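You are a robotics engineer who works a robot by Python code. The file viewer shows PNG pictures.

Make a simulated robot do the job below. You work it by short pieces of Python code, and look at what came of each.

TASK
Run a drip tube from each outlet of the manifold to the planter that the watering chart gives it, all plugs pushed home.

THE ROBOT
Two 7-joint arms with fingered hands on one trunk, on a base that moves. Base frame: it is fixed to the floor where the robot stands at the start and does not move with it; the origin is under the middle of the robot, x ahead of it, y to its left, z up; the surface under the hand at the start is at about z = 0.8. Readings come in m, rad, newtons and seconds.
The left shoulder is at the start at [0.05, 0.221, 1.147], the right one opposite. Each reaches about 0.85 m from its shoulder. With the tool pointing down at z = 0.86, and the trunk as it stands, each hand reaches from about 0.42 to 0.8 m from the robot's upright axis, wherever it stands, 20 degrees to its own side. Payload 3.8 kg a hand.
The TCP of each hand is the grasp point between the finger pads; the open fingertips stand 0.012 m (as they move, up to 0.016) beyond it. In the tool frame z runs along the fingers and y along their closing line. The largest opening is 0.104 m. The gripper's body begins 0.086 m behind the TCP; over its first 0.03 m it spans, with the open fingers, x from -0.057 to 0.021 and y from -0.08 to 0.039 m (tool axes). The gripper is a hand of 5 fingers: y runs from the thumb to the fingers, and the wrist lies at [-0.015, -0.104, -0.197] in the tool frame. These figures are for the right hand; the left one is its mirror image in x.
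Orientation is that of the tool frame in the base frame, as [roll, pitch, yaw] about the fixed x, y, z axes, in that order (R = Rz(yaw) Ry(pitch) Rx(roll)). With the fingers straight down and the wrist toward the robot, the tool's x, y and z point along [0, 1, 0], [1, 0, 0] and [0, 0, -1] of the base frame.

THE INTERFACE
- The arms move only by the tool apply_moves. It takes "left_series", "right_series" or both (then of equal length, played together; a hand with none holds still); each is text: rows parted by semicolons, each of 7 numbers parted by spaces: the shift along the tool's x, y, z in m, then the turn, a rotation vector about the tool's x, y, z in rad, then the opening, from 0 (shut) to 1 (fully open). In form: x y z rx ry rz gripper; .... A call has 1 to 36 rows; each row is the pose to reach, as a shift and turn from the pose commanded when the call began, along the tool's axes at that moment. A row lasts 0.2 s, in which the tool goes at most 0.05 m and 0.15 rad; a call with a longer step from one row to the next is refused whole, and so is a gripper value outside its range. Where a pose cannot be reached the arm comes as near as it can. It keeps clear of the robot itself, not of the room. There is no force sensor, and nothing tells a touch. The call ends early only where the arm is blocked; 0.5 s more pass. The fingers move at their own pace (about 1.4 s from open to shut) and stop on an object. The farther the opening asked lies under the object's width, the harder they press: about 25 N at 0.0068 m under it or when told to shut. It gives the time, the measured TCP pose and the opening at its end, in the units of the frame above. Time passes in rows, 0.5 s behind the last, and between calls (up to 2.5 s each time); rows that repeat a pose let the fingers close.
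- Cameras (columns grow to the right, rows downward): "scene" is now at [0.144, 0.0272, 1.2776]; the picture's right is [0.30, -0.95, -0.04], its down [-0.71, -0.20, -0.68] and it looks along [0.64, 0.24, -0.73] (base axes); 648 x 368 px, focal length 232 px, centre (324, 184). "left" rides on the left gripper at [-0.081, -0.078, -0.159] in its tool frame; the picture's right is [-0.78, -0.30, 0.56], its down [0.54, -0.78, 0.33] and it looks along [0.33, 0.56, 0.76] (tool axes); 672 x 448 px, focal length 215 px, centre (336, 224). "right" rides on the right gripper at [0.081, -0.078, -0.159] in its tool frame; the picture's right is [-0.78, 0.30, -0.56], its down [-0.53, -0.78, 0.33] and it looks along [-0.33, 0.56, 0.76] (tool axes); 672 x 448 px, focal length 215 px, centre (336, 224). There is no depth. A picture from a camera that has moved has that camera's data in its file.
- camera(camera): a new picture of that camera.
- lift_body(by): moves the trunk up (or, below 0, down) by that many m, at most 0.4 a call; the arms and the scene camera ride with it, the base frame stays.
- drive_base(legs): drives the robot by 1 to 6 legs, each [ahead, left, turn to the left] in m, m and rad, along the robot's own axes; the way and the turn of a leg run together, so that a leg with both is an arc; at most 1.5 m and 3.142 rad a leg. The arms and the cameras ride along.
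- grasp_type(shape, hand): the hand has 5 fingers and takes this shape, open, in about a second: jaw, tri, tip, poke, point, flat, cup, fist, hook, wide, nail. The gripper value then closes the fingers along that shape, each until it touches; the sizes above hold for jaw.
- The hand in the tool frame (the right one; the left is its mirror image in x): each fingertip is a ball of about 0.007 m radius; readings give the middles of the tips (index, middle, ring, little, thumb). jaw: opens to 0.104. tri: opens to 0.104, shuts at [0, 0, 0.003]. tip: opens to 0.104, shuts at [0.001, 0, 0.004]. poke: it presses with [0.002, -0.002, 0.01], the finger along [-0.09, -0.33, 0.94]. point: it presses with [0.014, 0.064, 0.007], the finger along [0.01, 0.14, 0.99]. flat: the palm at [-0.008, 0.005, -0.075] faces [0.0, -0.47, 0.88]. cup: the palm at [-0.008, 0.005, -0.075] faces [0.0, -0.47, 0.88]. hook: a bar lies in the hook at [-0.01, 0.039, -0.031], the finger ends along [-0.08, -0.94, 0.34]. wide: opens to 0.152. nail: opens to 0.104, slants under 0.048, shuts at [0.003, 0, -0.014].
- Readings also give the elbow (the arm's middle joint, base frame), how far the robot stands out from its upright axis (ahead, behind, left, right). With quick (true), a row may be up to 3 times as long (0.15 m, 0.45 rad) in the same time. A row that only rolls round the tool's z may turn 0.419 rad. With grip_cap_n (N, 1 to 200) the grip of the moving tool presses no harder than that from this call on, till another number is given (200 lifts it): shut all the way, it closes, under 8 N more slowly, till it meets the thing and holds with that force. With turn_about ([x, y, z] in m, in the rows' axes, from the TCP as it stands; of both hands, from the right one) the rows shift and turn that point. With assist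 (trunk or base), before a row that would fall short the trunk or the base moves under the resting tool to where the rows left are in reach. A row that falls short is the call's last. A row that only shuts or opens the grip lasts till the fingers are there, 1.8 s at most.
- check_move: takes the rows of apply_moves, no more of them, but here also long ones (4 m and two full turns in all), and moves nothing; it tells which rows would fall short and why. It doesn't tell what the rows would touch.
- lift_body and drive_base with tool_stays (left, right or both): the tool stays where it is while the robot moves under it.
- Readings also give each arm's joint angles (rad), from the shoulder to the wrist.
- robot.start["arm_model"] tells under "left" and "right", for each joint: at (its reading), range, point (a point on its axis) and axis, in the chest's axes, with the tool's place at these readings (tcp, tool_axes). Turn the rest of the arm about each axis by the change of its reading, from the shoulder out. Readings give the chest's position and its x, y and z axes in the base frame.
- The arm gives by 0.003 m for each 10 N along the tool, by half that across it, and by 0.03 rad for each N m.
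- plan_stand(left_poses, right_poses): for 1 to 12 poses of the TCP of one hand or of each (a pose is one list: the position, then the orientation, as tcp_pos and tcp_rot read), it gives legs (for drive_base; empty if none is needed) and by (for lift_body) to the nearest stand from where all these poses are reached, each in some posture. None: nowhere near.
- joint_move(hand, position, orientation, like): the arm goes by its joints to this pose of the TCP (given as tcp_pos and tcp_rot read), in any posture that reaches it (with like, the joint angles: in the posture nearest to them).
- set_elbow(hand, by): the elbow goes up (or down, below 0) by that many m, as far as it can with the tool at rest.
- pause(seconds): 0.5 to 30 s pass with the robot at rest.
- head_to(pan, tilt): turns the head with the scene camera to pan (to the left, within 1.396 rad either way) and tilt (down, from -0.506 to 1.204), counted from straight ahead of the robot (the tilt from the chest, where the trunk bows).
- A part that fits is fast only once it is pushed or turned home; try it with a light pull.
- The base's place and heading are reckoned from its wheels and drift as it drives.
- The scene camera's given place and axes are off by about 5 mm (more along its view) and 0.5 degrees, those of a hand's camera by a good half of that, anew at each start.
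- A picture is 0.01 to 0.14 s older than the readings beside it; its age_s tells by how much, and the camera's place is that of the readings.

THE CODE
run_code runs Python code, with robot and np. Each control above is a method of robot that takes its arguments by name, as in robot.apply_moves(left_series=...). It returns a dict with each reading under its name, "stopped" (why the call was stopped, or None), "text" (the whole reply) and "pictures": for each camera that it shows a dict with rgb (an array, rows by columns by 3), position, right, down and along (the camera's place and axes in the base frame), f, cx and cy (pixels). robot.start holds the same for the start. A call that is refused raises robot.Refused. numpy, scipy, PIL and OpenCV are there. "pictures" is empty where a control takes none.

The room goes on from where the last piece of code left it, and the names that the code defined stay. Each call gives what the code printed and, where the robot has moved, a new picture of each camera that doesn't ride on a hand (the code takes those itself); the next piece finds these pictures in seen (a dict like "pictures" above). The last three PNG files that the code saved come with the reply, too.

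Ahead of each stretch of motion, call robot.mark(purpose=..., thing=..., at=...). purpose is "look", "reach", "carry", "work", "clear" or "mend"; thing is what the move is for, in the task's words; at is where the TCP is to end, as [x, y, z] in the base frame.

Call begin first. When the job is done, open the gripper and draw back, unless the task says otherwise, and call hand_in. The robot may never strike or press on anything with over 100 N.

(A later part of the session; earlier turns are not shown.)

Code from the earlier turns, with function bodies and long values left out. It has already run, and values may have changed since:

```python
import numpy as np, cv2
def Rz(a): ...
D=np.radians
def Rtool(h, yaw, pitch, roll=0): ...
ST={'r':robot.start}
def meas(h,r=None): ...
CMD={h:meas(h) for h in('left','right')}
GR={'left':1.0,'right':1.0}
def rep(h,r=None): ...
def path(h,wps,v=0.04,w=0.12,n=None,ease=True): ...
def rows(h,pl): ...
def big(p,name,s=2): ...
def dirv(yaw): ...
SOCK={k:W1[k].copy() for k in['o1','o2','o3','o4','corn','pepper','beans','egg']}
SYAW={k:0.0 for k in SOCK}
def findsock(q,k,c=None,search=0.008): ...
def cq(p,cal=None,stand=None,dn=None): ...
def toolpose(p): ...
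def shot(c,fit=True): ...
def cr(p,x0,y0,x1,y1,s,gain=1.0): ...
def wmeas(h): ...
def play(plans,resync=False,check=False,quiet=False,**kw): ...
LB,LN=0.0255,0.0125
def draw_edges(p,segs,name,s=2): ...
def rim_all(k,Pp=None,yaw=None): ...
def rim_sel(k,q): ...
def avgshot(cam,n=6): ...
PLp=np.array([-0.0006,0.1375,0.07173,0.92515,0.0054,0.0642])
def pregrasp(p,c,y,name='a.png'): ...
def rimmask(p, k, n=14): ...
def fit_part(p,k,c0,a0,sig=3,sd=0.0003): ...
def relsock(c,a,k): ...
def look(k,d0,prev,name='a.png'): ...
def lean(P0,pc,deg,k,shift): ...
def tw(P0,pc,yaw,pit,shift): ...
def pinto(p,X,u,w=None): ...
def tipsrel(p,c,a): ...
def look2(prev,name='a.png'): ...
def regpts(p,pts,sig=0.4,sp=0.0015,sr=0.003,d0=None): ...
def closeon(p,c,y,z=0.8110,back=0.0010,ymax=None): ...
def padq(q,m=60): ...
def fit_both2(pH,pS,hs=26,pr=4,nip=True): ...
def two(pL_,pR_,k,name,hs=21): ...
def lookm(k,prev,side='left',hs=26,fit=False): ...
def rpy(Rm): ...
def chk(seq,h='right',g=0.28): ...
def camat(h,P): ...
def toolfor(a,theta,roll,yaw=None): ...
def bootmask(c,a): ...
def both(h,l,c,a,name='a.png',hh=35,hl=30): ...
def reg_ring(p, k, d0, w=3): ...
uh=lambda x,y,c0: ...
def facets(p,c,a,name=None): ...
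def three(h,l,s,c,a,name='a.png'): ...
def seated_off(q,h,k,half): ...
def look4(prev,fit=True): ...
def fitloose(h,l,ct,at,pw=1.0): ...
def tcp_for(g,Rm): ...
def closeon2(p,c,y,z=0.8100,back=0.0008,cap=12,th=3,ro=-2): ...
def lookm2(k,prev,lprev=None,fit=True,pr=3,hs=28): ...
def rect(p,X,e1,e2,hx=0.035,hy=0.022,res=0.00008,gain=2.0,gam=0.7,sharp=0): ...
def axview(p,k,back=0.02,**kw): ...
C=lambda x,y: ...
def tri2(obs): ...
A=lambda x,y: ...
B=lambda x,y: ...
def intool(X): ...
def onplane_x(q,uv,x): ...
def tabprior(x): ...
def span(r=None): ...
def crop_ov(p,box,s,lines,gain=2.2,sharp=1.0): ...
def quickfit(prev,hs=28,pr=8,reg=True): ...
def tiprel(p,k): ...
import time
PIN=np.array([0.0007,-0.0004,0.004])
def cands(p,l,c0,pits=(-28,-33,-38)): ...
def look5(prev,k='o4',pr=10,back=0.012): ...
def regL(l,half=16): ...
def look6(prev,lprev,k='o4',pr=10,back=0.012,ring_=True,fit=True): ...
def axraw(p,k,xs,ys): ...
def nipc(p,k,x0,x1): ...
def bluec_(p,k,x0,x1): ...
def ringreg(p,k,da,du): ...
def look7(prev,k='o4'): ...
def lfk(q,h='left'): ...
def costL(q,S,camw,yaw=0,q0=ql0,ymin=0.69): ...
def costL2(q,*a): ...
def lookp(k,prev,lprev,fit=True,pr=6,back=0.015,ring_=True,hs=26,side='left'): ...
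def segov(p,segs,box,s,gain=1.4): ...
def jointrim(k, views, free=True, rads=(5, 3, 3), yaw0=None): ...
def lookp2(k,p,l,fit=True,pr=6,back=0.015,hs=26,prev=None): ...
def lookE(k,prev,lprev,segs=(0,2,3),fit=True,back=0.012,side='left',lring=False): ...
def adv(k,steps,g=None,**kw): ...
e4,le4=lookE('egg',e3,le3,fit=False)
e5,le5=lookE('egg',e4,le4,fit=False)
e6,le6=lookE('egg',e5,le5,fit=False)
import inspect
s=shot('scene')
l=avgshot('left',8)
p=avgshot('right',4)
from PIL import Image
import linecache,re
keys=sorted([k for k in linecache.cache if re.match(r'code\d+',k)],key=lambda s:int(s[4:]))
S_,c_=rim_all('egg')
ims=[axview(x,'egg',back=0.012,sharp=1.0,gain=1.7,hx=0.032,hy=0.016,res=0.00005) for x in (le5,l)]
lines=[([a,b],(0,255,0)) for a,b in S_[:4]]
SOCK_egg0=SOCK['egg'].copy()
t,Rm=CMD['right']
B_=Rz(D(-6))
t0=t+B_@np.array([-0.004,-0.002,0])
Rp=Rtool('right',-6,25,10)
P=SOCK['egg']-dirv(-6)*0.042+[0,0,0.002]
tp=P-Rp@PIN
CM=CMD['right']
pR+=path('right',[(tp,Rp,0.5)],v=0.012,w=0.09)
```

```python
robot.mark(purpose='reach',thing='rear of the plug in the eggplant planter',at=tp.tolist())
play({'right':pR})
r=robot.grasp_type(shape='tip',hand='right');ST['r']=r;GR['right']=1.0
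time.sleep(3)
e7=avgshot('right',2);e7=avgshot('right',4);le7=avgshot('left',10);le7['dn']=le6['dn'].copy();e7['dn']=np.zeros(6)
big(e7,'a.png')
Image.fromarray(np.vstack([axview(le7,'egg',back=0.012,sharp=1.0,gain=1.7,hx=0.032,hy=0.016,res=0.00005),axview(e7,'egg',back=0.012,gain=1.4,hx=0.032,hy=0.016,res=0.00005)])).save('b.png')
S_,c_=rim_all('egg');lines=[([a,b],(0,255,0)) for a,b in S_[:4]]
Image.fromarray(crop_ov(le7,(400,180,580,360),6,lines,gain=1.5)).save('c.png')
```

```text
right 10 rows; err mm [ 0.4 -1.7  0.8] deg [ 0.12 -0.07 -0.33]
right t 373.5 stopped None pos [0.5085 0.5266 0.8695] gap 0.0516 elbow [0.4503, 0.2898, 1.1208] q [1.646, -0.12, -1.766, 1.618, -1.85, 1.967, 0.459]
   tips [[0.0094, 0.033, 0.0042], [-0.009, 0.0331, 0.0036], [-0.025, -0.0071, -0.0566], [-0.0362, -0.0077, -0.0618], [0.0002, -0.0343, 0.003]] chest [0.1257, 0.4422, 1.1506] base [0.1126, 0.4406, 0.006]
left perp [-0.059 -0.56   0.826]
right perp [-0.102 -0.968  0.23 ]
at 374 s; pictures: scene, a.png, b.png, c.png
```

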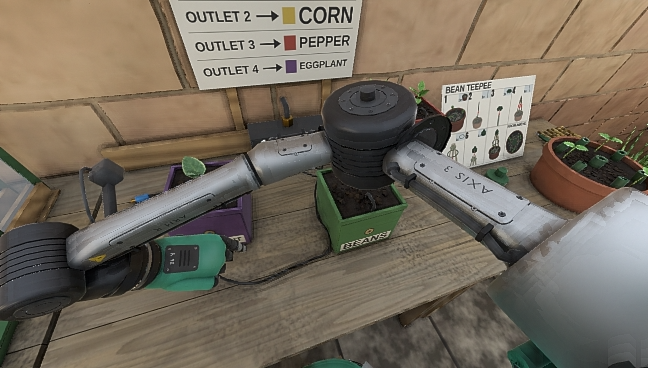

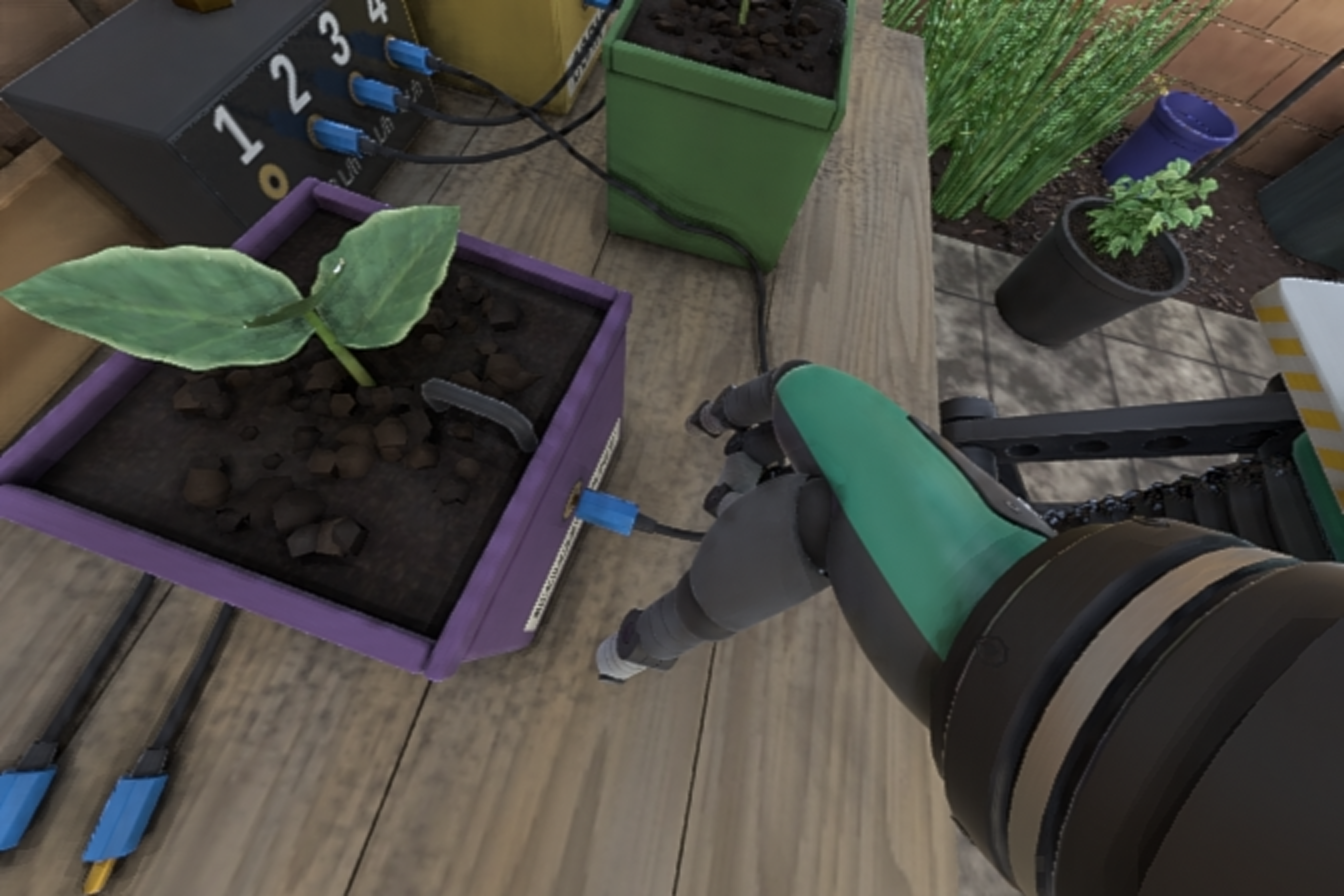

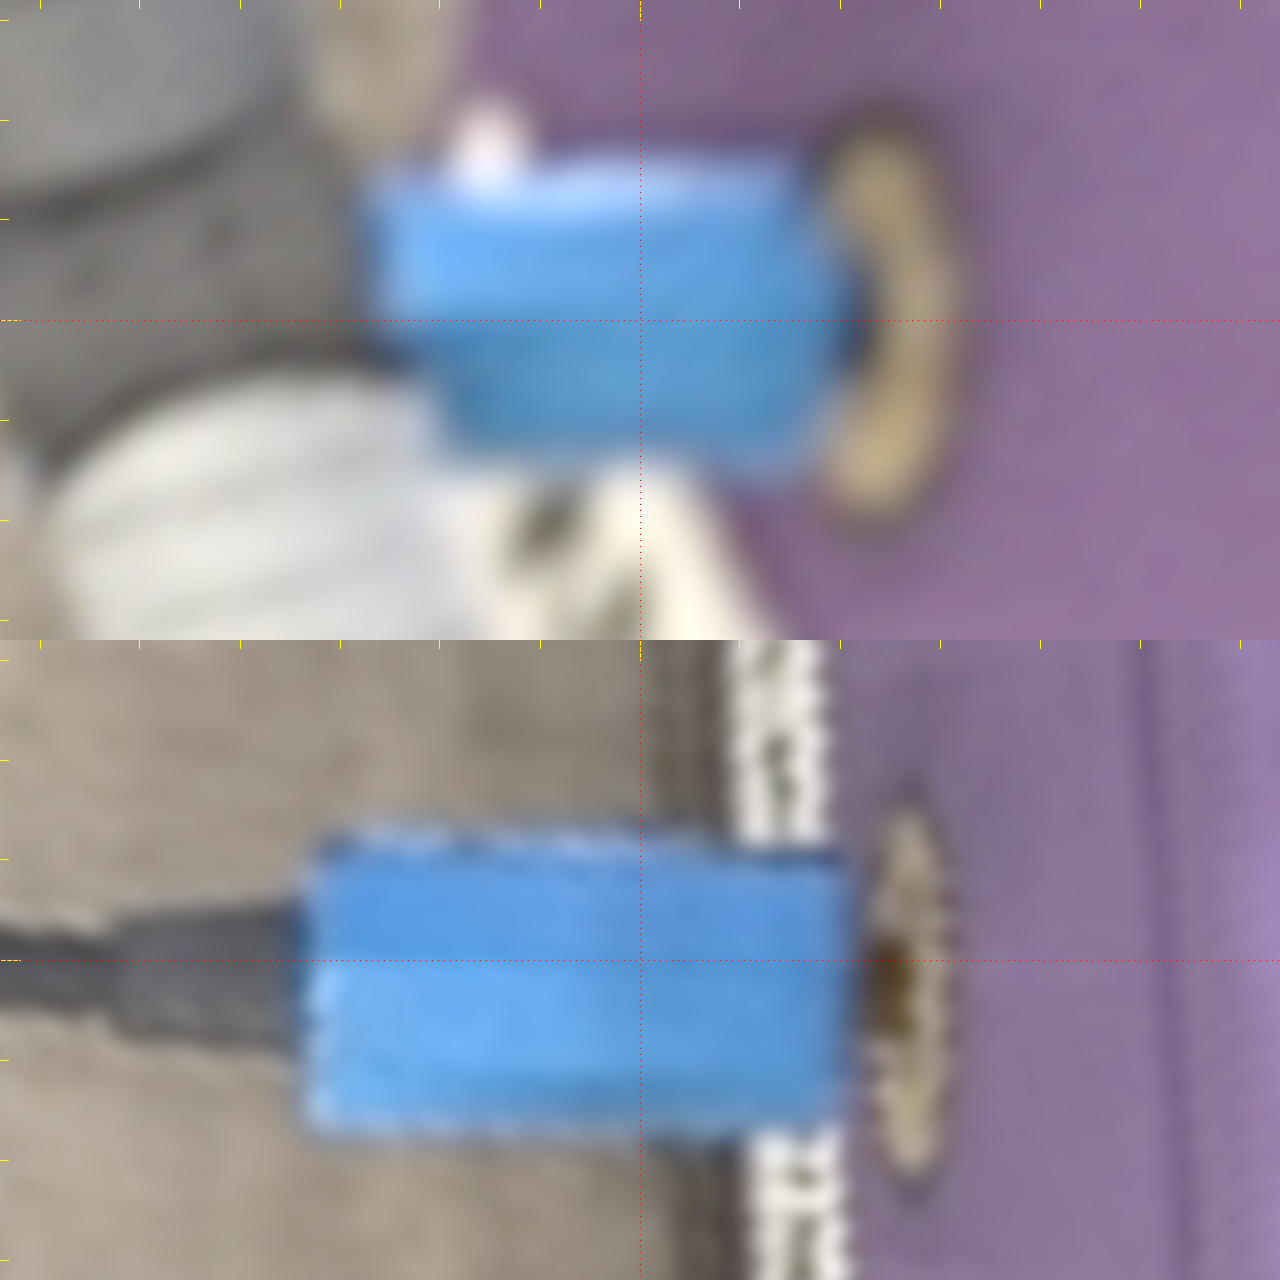

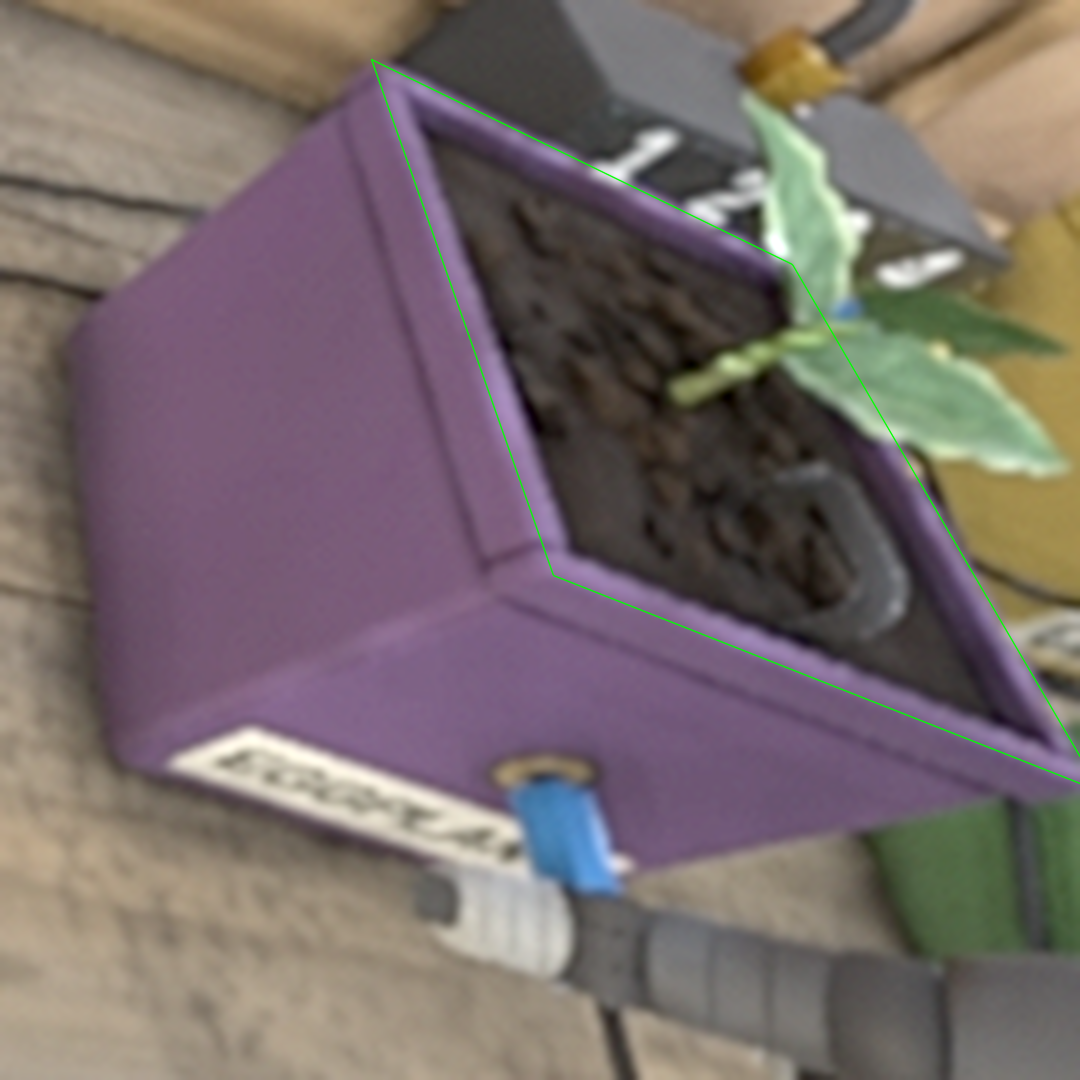

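```python
o=findsock(cq(e7),'egg');print(o);regpts(e7,[(SOCK['egg'],o[0])],sig=0.15,d0=np.zeros(6))
x=jointrim('egg',[(e7,[0,1,2,3]),(le7,[0,1,3])],yaw0=-4.5)
print(toolpose(e7)[0],CMD['right'][0],wmeas('right')[0])
e7b=dict(e7);e7b['dn']=x[2:];print(toolpose(e7b)[0])
P=PLp.copy();P[2]=x[1];S2,_=rim_all('egg',P,x[0]);draw_edges(e7b,S2,'a.png')
```

```text
(array([286.49096246, 249.9387066 ]), 0.540617823600769, array([[[ 79,  63,  89],
        [ 79,  63,  89],
        [ 79,  63,  89],
        ...,
        [ 73,  60,  83],
        [ 73,  60,  83],
        [ 73,  60,  83]],

       [[ 79,  63,  89],
        [ 79,  63,  89],
        [ 79,  63,  89],
        ...,
        [ 73,  60,  83],
        [ 73,  60,  83],
        [ 73,  60,  83]],

       [[ 79,  63,  89],
        [ 79,  63,  89],
        [ 79,  63,  89],
        ...,
        [ 73,  60,  83],
        [ 73,  60,  83],
        [ 73,  60,  83]],

       ...,

       [[143, 138, 131],
        [142, 138, 130],
        [146, 142, 134],
        ...,
        [154, 151, 145],
        [154, 150, 145],
        [155, 151, 145]],

       [[141, 136, 129],
        [139, 134, 126],
        [142, 138, 130],
        ...,
        [156, 152, 146],
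        [155, 151, 145],
        [154, 151, 145]],

       [[141, 137, 129],
        [136, 132, 124],
        [140, 136, 127],
        ...,
        [156, 153, 146],
        [155, 151, 145],
        [154, 151, 145]]], shape=(177, 177, 3), dtype=uint8), array([0.54946406, 0.52253478, 0.87023296]))
dn [ 1.5 -0.9  0.5  0.8  1.3  0. ] [ 0.01 -0.01]
5 [-6.3367  0.072 ] [ 0.5 -1.1 -1.6 -0.4 12.5  0.6] {(0, 0): (40, 0.01), (0, 1): (29, -0.01), (0, 2): (14, -0.0), (0, 3): (23, -0.02), (1, 0): (24, -0.44), (1, 1): (44, -1.0), (1, 3): (11, -0.39)}
3 [-6.8083  0.0719] [ 1.  -1.5 -1.7 -3.1 11.3  3. ] {(0, 0): (41, 0.0), (0, 1): (29, -0.13), (0, 2): (42, 0.03), (0, 3): (18, -0.04), (1, 0): (36, -0.67), (1, 1): (48, -1.01), (1, 3): (18, -0.33)}
3 [-7.3005  0.0717] [ 0.8 -1.4 -1.4 -4.1 12.1 10.4] {(0, 0): (41, 0.02), (0, 1): (28, -0.15), (0, 2): (46, 0.03), (0, 3): (17, -0.03), (1, 0): (36, -0.47), (1, 1): (49, -0.92), (1, 3): (19, -0.43)}
[0.50558338 0.51993318 0.8696266 ] [0.50494066 0.52296905 0.86869232] [0.50519326 0.52120065 0.8694    ]
[0.50452845 0.5208444  0.87139707]
at 374 s; pictures: a.png
```

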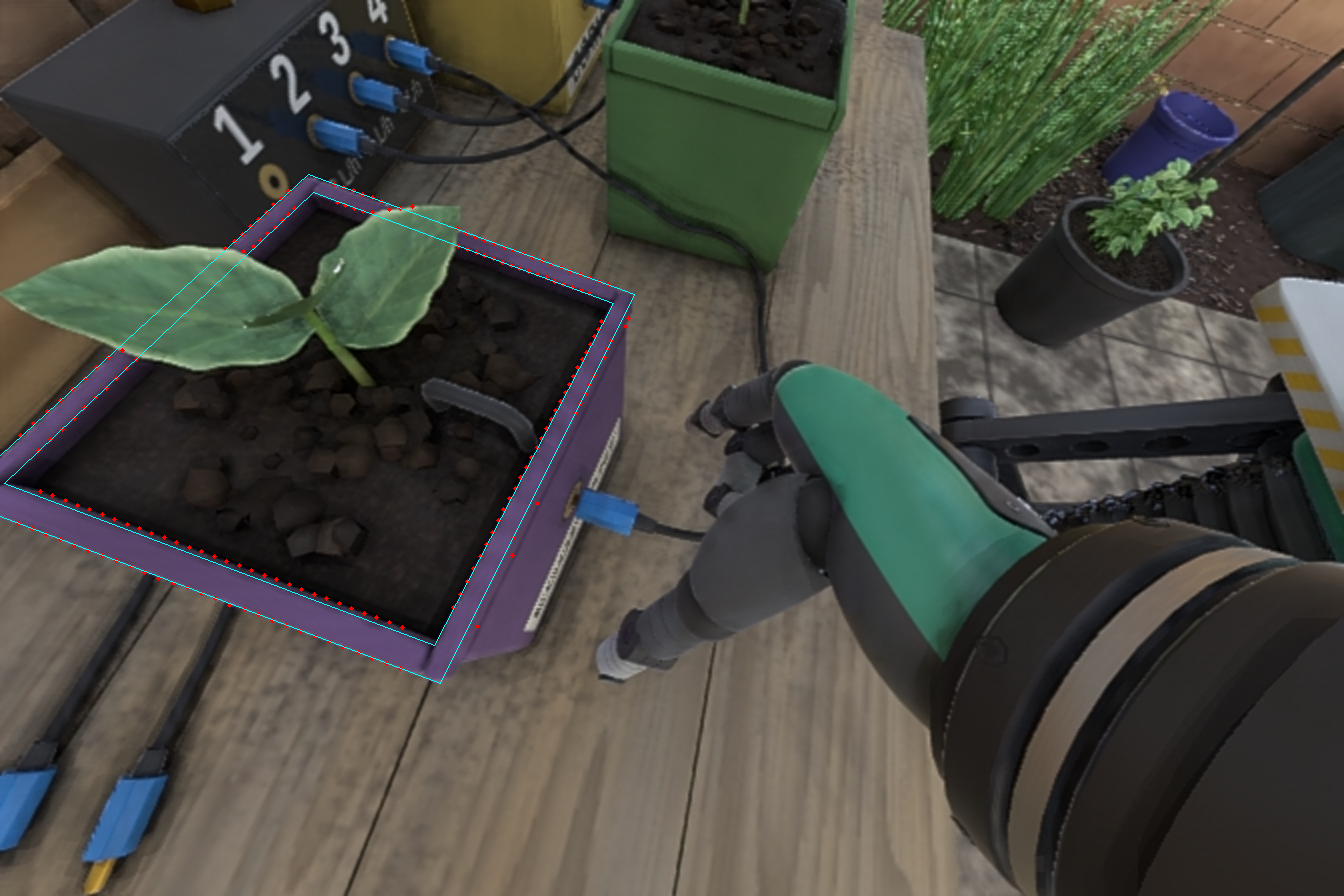

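```python
SYAW['egg']=-5.0
tt,RR=toolpose(e7);pin=tt+RR@PIN;want=SOCK['egg']-dirv(-5)*0.0385+[0,0,0.001];print(((want-pin)*1000).round(1))
t,Rm=CMD['right'];t1=t+(want-pin)
robot.mark(purpose='reach',thing='rear of the plug in the eggplant planter',at=t1.tolist())
play({'right':[(t+(t1-t)*0.5,Rm,0.6),(t1,Rm,0.3),(t1,Rm,0.16),(t1,Rm,0.075)]})
time.sleep(3)
def lookE2(k,prev,lprev,back=0.016,ring_=True,hh=42):
    p=avgshot('right',2);p=avgshot('right',4);l=avgshot('left',10);l['dn']=lprev['dn'].copy();p['dn']=prev['dn'].copy()
    tt,RR=toolpose(p);tp=np.array(p['st']['right_fingertips']);B_=Rz(D(SYAW[k]))
    print('tips rel (along,left,up)',[(B_.T@(tt+RR@tp[i]-SOCK[k])*1000).round(1) for i in (0,4)])
    Image.fromarray(np.hstack([cr(x,270,222,360,292,8,1.5) for x in (prev,p)])).save('c.png')
    Image.fromarray(np.vstack([axview(l,k,back=back,sharp=1.0,gain=1.7,hx=0.032,hy=0.016,res=0.00005),axview(p,k,back=back,gain=1.4,hx=0.032,hy=0.016,res=0.00005)])).save('b.png');return p,l
e8,le8=lookE2('egg',e7,le7)
both(e8,le8,SOCK['egg']-dirv(-5)*(0.0033+LB/2),dirv(-5),hh=42)
```

```text
[ 2.8  2.  -1.9]
right 4 rows; err mm [ 2.4 -2.2 -0.2] deg [ 0.2   0.09 -0.42]
right t 376.8 stopped None pos [0.5133 0.5281 0.8666] gap 0.0102 elbow [0.4509, 0.2907, 1.1188] q [1.644, -0.127, -1.772, 1.595, -1.855, 1.957, 0.445]
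   tips [[0.0014, 0.0078, 0.0031], [-0.0096, -0.0034, -0.0477], [-0.025, -0.0071, -0.0566], [-0.0362, -0.0077, -0.0618], [0.0, -0.0113, 0.0019]] chest [0.1257, 0.442, 1.1506] base [0.1126, 0.4406, 0.006]
tips rel (along,left,up) [array([-37.7,  -8. ,   1.1]), array([-39. ,  10.8,   4.9])]
left perp [-0.049 -0.558  0.828]
right perp [-0.085 -0.967  0.239]
in tool [ 0.0197 -0.0004  0.0144] [ 0.904 -0.024  0.426]
at 377 s; pictures: scene, c.png, b.png, a.png
```

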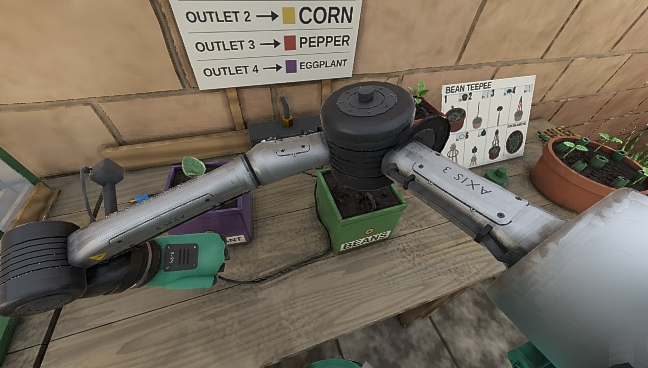

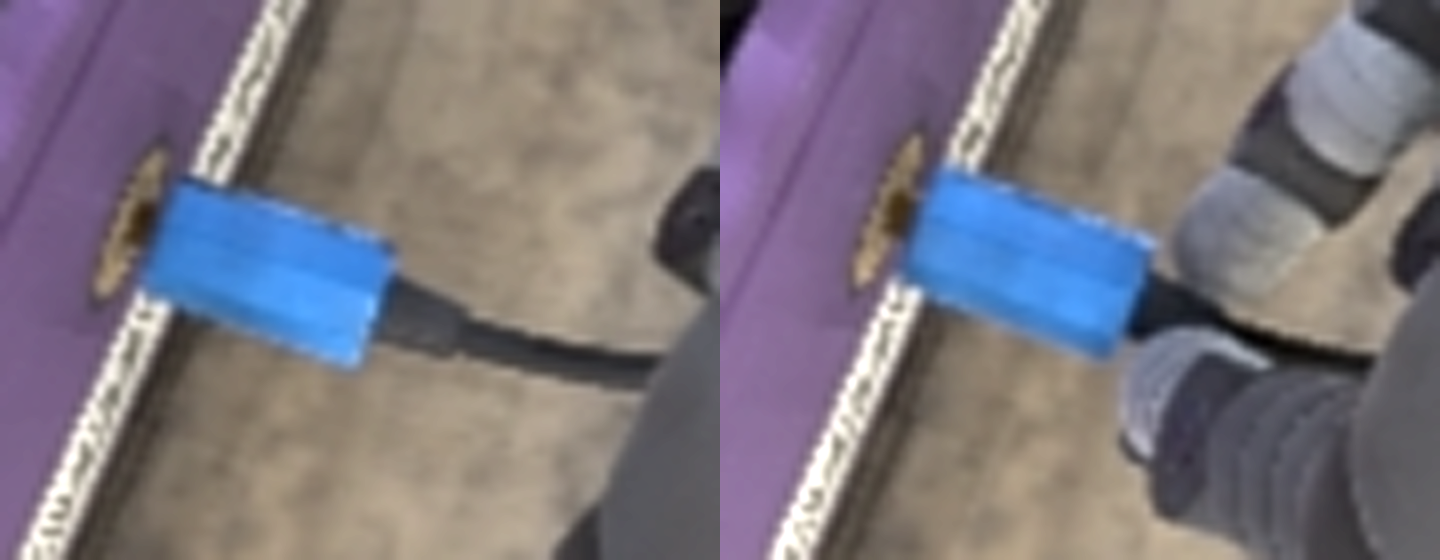

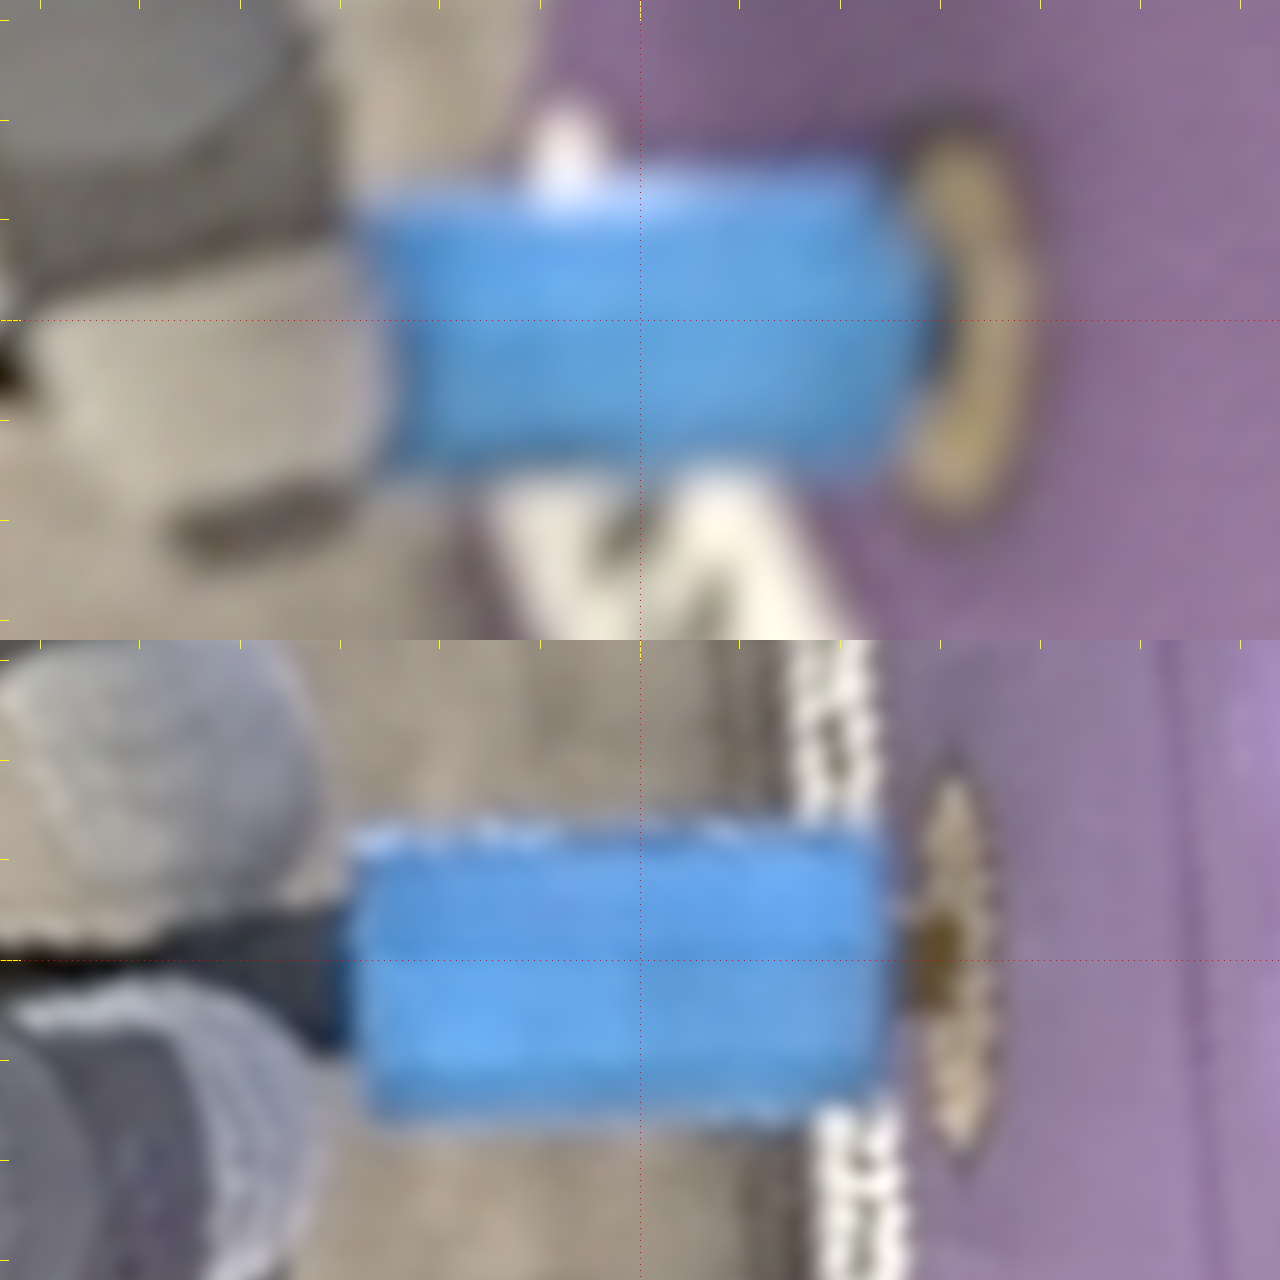

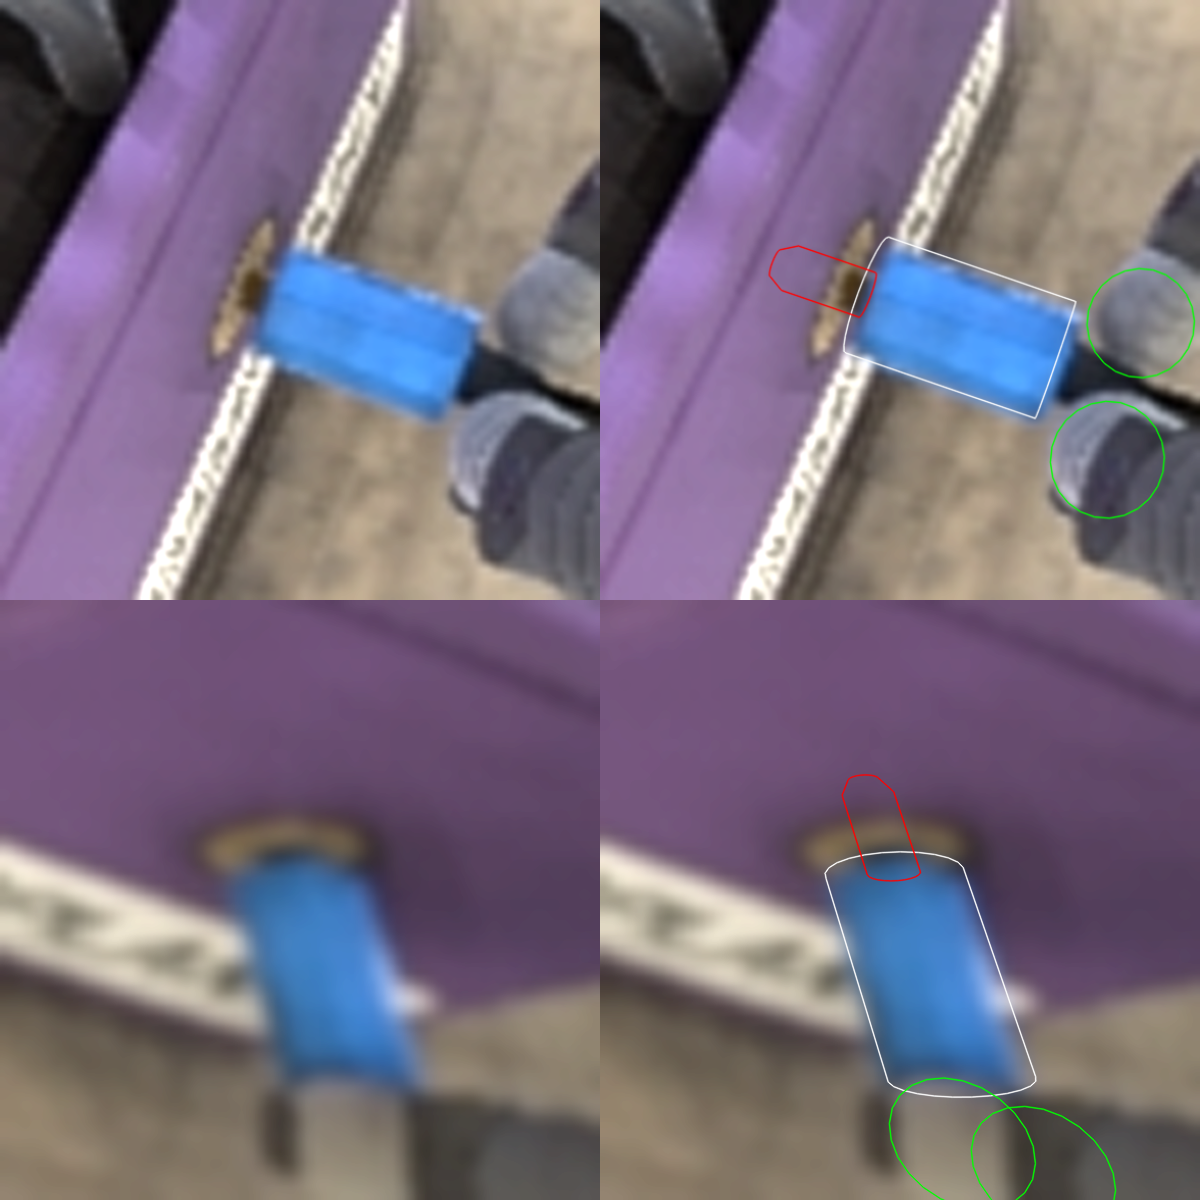

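```python
robot.mark(purpose='work',thing='plug pushed home in the eggplant planter',at=(CMD['right'][0]+dirv(-5)*0.008).tolist())
adv('egg',[(1.5,0,-1.3),(4,0.4,-1.6),(7,1.2,-1.3),(10,2,-0.9)],g=0.075)
e9,le9=lookE2('egg',e8,le8)
```

```text
right 4 rows; err mm [-2.8 -0.5  0.8] deg [ 0.22  0.21 -0.25]
right t 378.1 stopped None pos [0.5183 0.5309 0.8667] gap 0.0064 elbow [0.4513, 0.2888, 1.1022] q [1.587, -0.124, -1.724, 1.564, -1.925, 2.0, 0.398]
   tips [[0.0002, 0.0093, 0.0036], [-0.0088, -0.0021, -0.0511], [-0.0248, -0.0065, -0.0586], [-0.0365, -0.0084, -0.0651], [0.0, -0.0106, 0.0027]] chest [0.1249, 0.4417, 1.1501] base [0.1125, 0.4406, 0.006]
tips rel (along,left,up) [array([-33.8,  -5.9,  -0.8]), array([-33.9,  13.6,   3.3])]
left perp [-0.049 -0.56   0.827]
right perp [-0.084 -0.963  0.257]
at 378 s; pictures: scene, c.png, b.png
```

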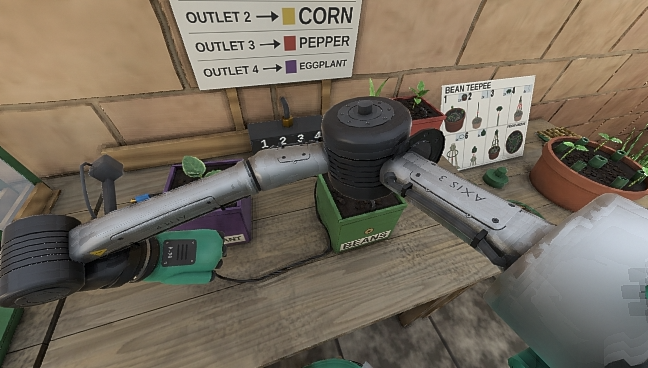

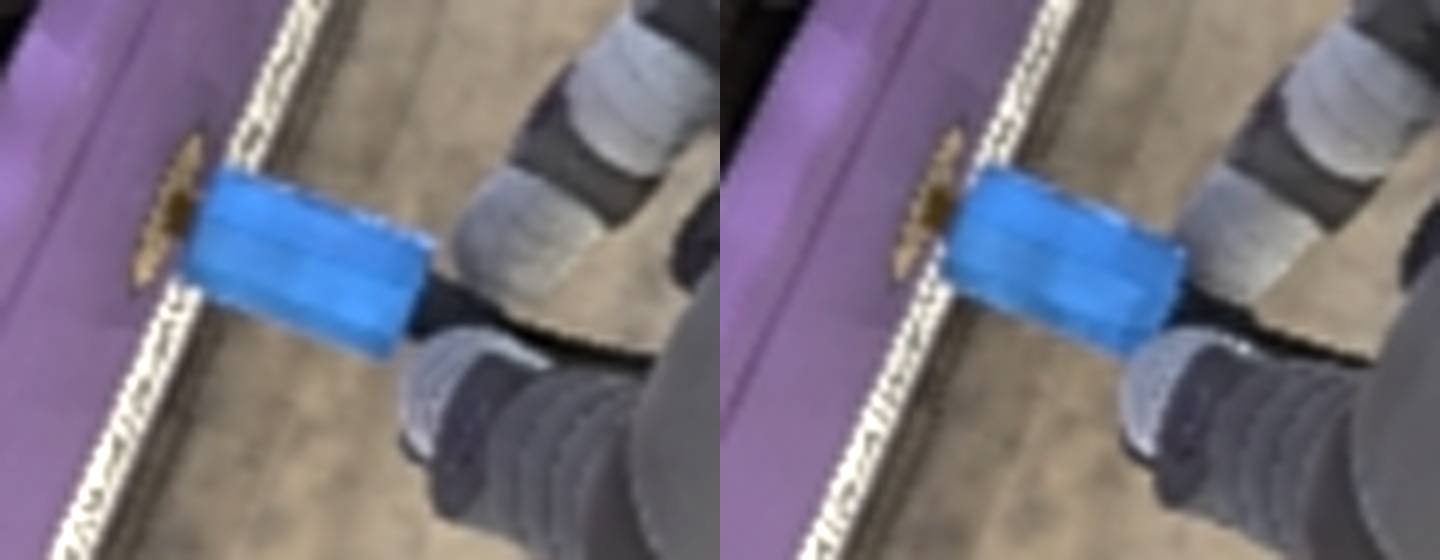

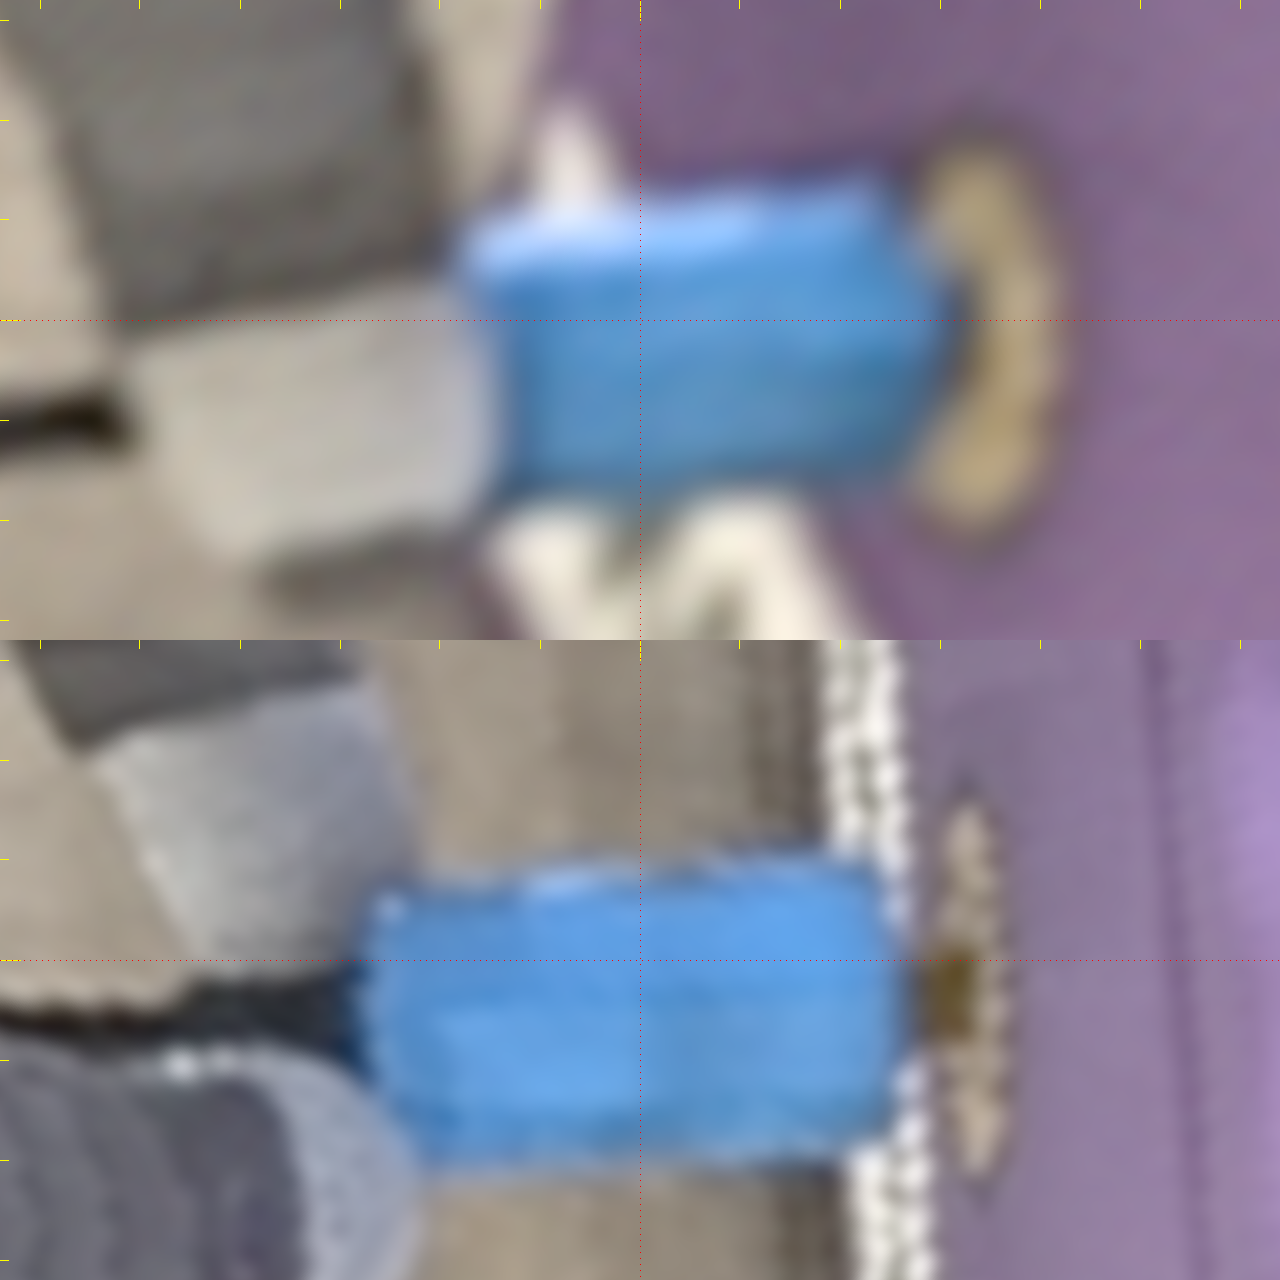

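```python
adv('egg',[(-0.5,-1.6,0.2),(0,-2.8,0.4),(2,-3.0,0.6),(4.5,-3.0,0.8)],g=0.03)
e10,le10=lookE2('egg',e9,le9)
```

```text
right 4 rows; err mm [-3.5  0.2 -0.1] deg [ 0.39  0.23 -0.3 ]
right t 379.4 stopped None pos [0.5218 0.5282 0.8666] gap 0.0053 elbow [0.4517, 0.2856, 1.1066] q [1.59, -0.112, -1.726, 1.566, -1.929, 1.995, 0.389]
   tips [[0.0013, 0.0067, 0.0042], [-0.0096, -0.003, -0.0521], [-0.0247, -0.0067, -0.0608], [-0.0373, -0.007, -0.0665], [-0.0005, -0.0099, 0.0032]] chest [0.1251, 0.4419, 1.1501] base [0.1127, 0.4407, 0.006]
tips rel (along,left,up) [array([-27.6,  -5.4,   1.8]), array([-29.2,  10.9,   4.8])]
left perp [-0.049 -0.559  0.827]
right perp [-0.085 -0.966  0.245]
at 379 s; pictures: scene, c.png, b.png
```

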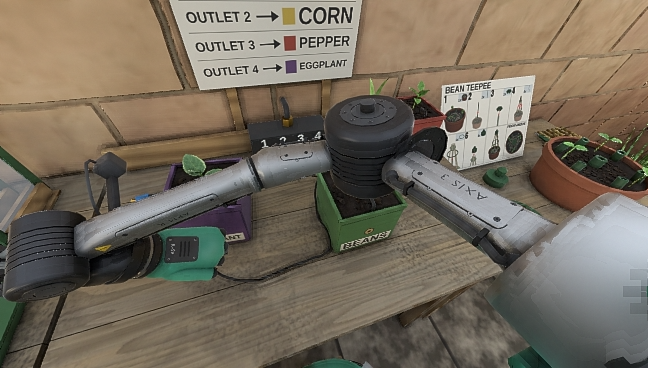

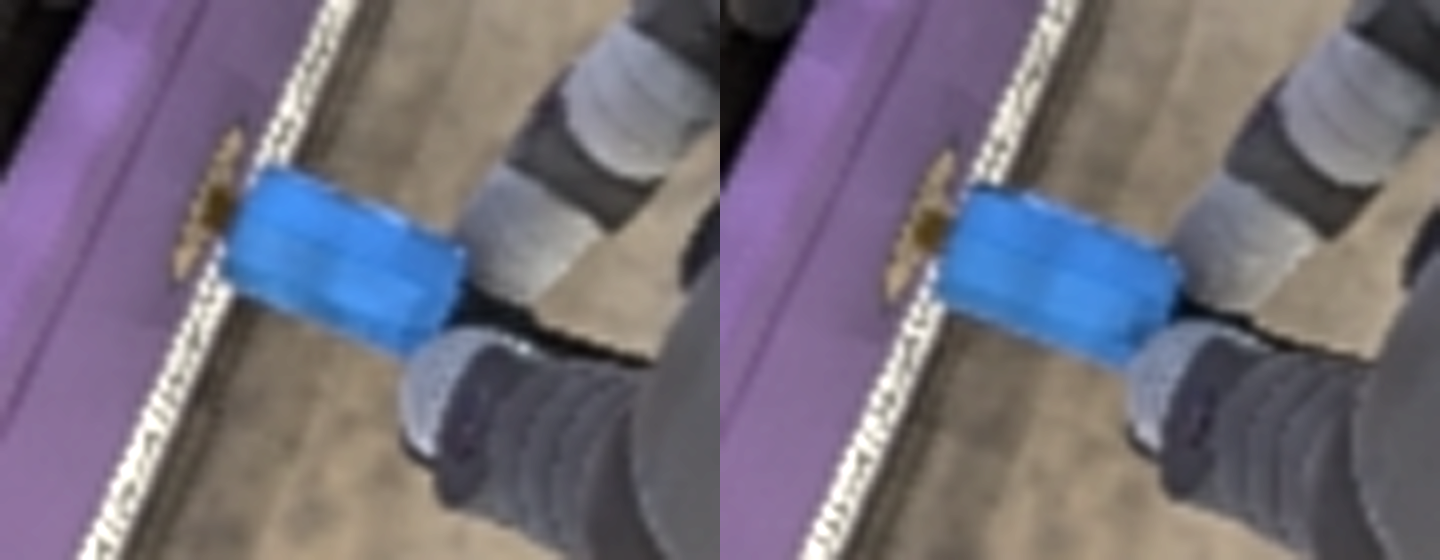

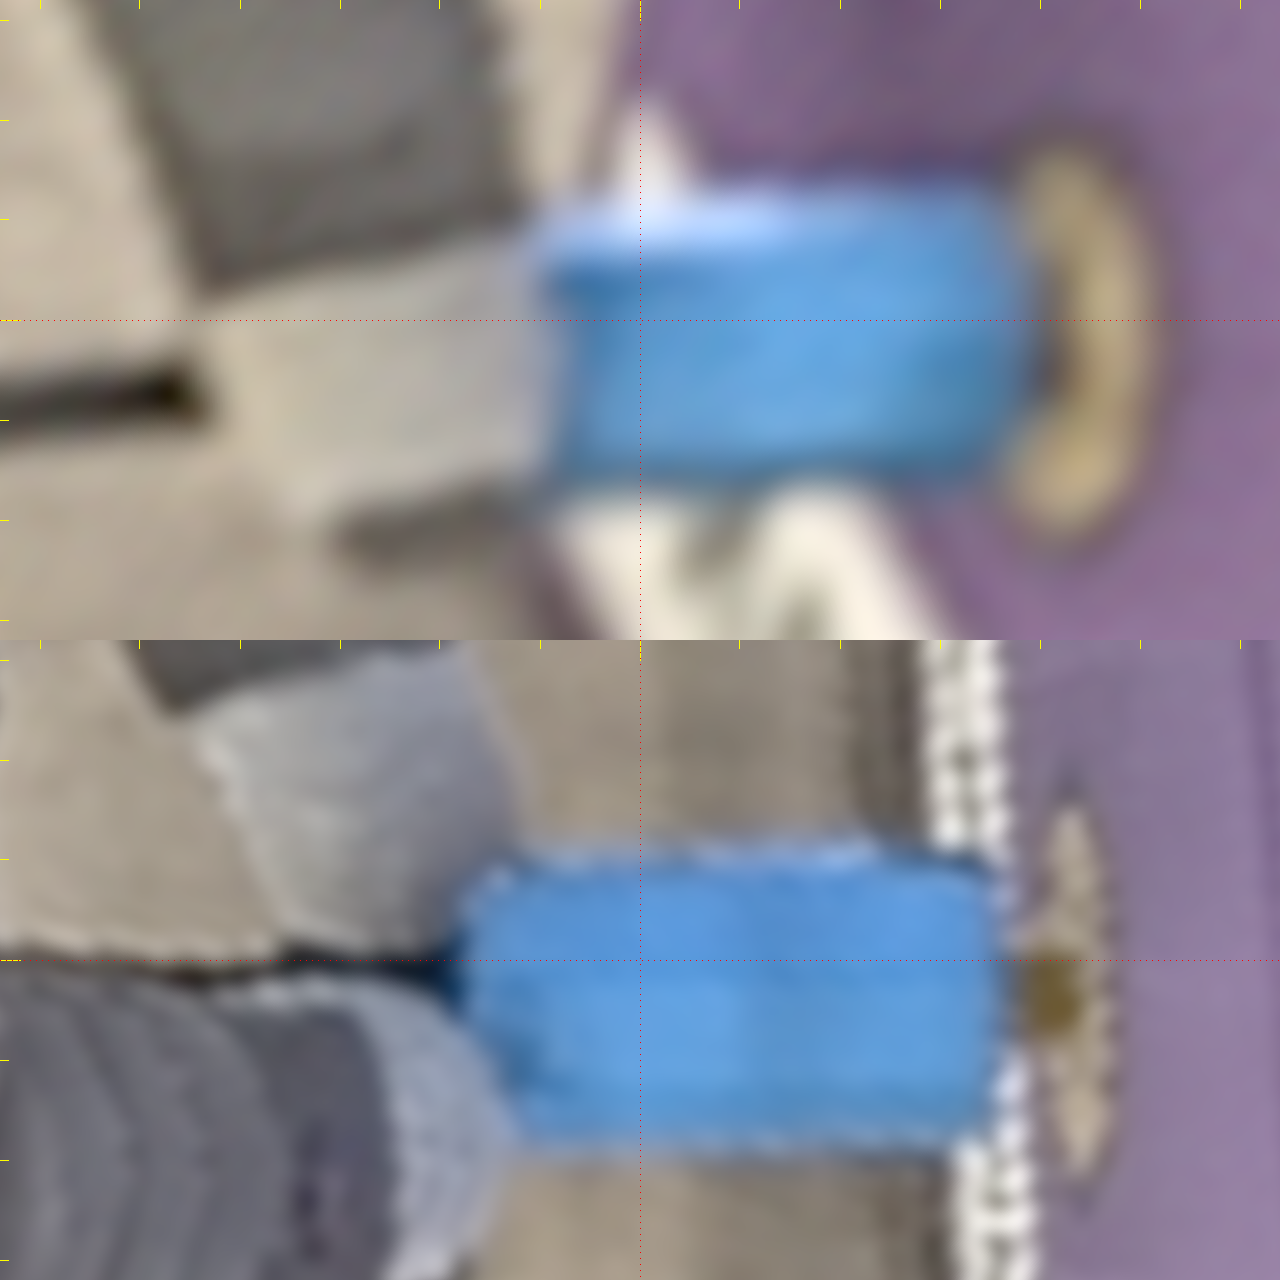

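```python
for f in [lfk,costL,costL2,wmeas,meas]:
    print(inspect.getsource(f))
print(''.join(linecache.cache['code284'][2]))
rep('left');print(robot.start['arm_model']['left'])
```

```text
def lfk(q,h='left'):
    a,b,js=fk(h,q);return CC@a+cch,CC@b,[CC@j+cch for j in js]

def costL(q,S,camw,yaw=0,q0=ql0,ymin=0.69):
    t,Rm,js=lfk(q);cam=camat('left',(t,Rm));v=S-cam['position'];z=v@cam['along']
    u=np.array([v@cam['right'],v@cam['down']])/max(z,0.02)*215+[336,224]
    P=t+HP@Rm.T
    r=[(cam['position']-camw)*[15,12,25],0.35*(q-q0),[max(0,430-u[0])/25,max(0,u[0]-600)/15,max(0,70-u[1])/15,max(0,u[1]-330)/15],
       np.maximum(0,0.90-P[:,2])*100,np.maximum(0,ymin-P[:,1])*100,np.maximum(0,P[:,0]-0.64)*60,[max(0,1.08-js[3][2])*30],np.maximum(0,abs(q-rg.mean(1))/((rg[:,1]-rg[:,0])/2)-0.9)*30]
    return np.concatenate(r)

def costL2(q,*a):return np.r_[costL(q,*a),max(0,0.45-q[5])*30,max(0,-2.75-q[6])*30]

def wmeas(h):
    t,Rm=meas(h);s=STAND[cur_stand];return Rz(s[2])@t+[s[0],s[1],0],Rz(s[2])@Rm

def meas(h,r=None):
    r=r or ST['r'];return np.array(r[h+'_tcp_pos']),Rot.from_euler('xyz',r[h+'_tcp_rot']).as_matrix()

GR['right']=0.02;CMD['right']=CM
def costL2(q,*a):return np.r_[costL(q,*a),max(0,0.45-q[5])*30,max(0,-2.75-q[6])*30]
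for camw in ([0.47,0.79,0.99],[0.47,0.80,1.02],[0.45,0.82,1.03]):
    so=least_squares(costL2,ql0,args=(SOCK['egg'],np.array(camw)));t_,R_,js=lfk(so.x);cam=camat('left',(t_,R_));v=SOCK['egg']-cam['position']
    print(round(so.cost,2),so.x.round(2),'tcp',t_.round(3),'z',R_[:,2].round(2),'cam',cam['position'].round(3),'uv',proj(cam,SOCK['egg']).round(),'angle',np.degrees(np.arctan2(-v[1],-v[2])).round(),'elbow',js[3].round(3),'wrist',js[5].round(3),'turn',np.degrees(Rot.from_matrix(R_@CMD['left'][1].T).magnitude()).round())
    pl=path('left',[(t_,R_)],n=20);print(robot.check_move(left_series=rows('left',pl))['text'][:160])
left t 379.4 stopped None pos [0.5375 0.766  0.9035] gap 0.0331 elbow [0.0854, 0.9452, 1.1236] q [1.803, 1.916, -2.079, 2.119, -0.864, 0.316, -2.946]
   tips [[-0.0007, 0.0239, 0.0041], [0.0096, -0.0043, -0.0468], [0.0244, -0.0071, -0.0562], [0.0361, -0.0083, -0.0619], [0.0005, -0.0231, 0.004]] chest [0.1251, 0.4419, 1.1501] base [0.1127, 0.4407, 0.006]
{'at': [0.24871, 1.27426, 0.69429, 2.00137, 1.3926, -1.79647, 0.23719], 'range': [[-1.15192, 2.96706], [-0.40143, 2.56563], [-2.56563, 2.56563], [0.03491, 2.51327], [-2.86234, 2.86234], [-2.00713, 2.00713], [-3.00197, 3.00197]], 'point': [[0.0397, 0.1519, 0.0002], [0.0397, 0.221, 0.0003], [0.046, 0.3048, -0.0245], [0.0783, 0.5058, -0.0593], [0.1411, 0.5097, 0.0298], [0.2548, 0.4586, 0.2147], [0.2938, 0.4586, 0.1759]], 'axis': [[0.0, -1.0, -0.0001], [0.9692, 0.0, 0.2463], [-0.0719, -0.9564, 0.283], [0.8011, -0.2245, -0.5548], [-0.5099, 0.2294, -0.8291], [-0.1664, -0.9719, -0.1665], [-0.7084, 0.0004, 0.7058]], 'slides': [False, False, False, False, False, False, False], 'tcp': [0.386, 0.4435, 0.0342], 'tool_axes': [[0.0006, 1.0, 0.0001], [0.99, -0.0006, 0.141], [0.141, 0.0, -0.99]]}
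at 379 s; pictures: none, as the robot has not moved
```

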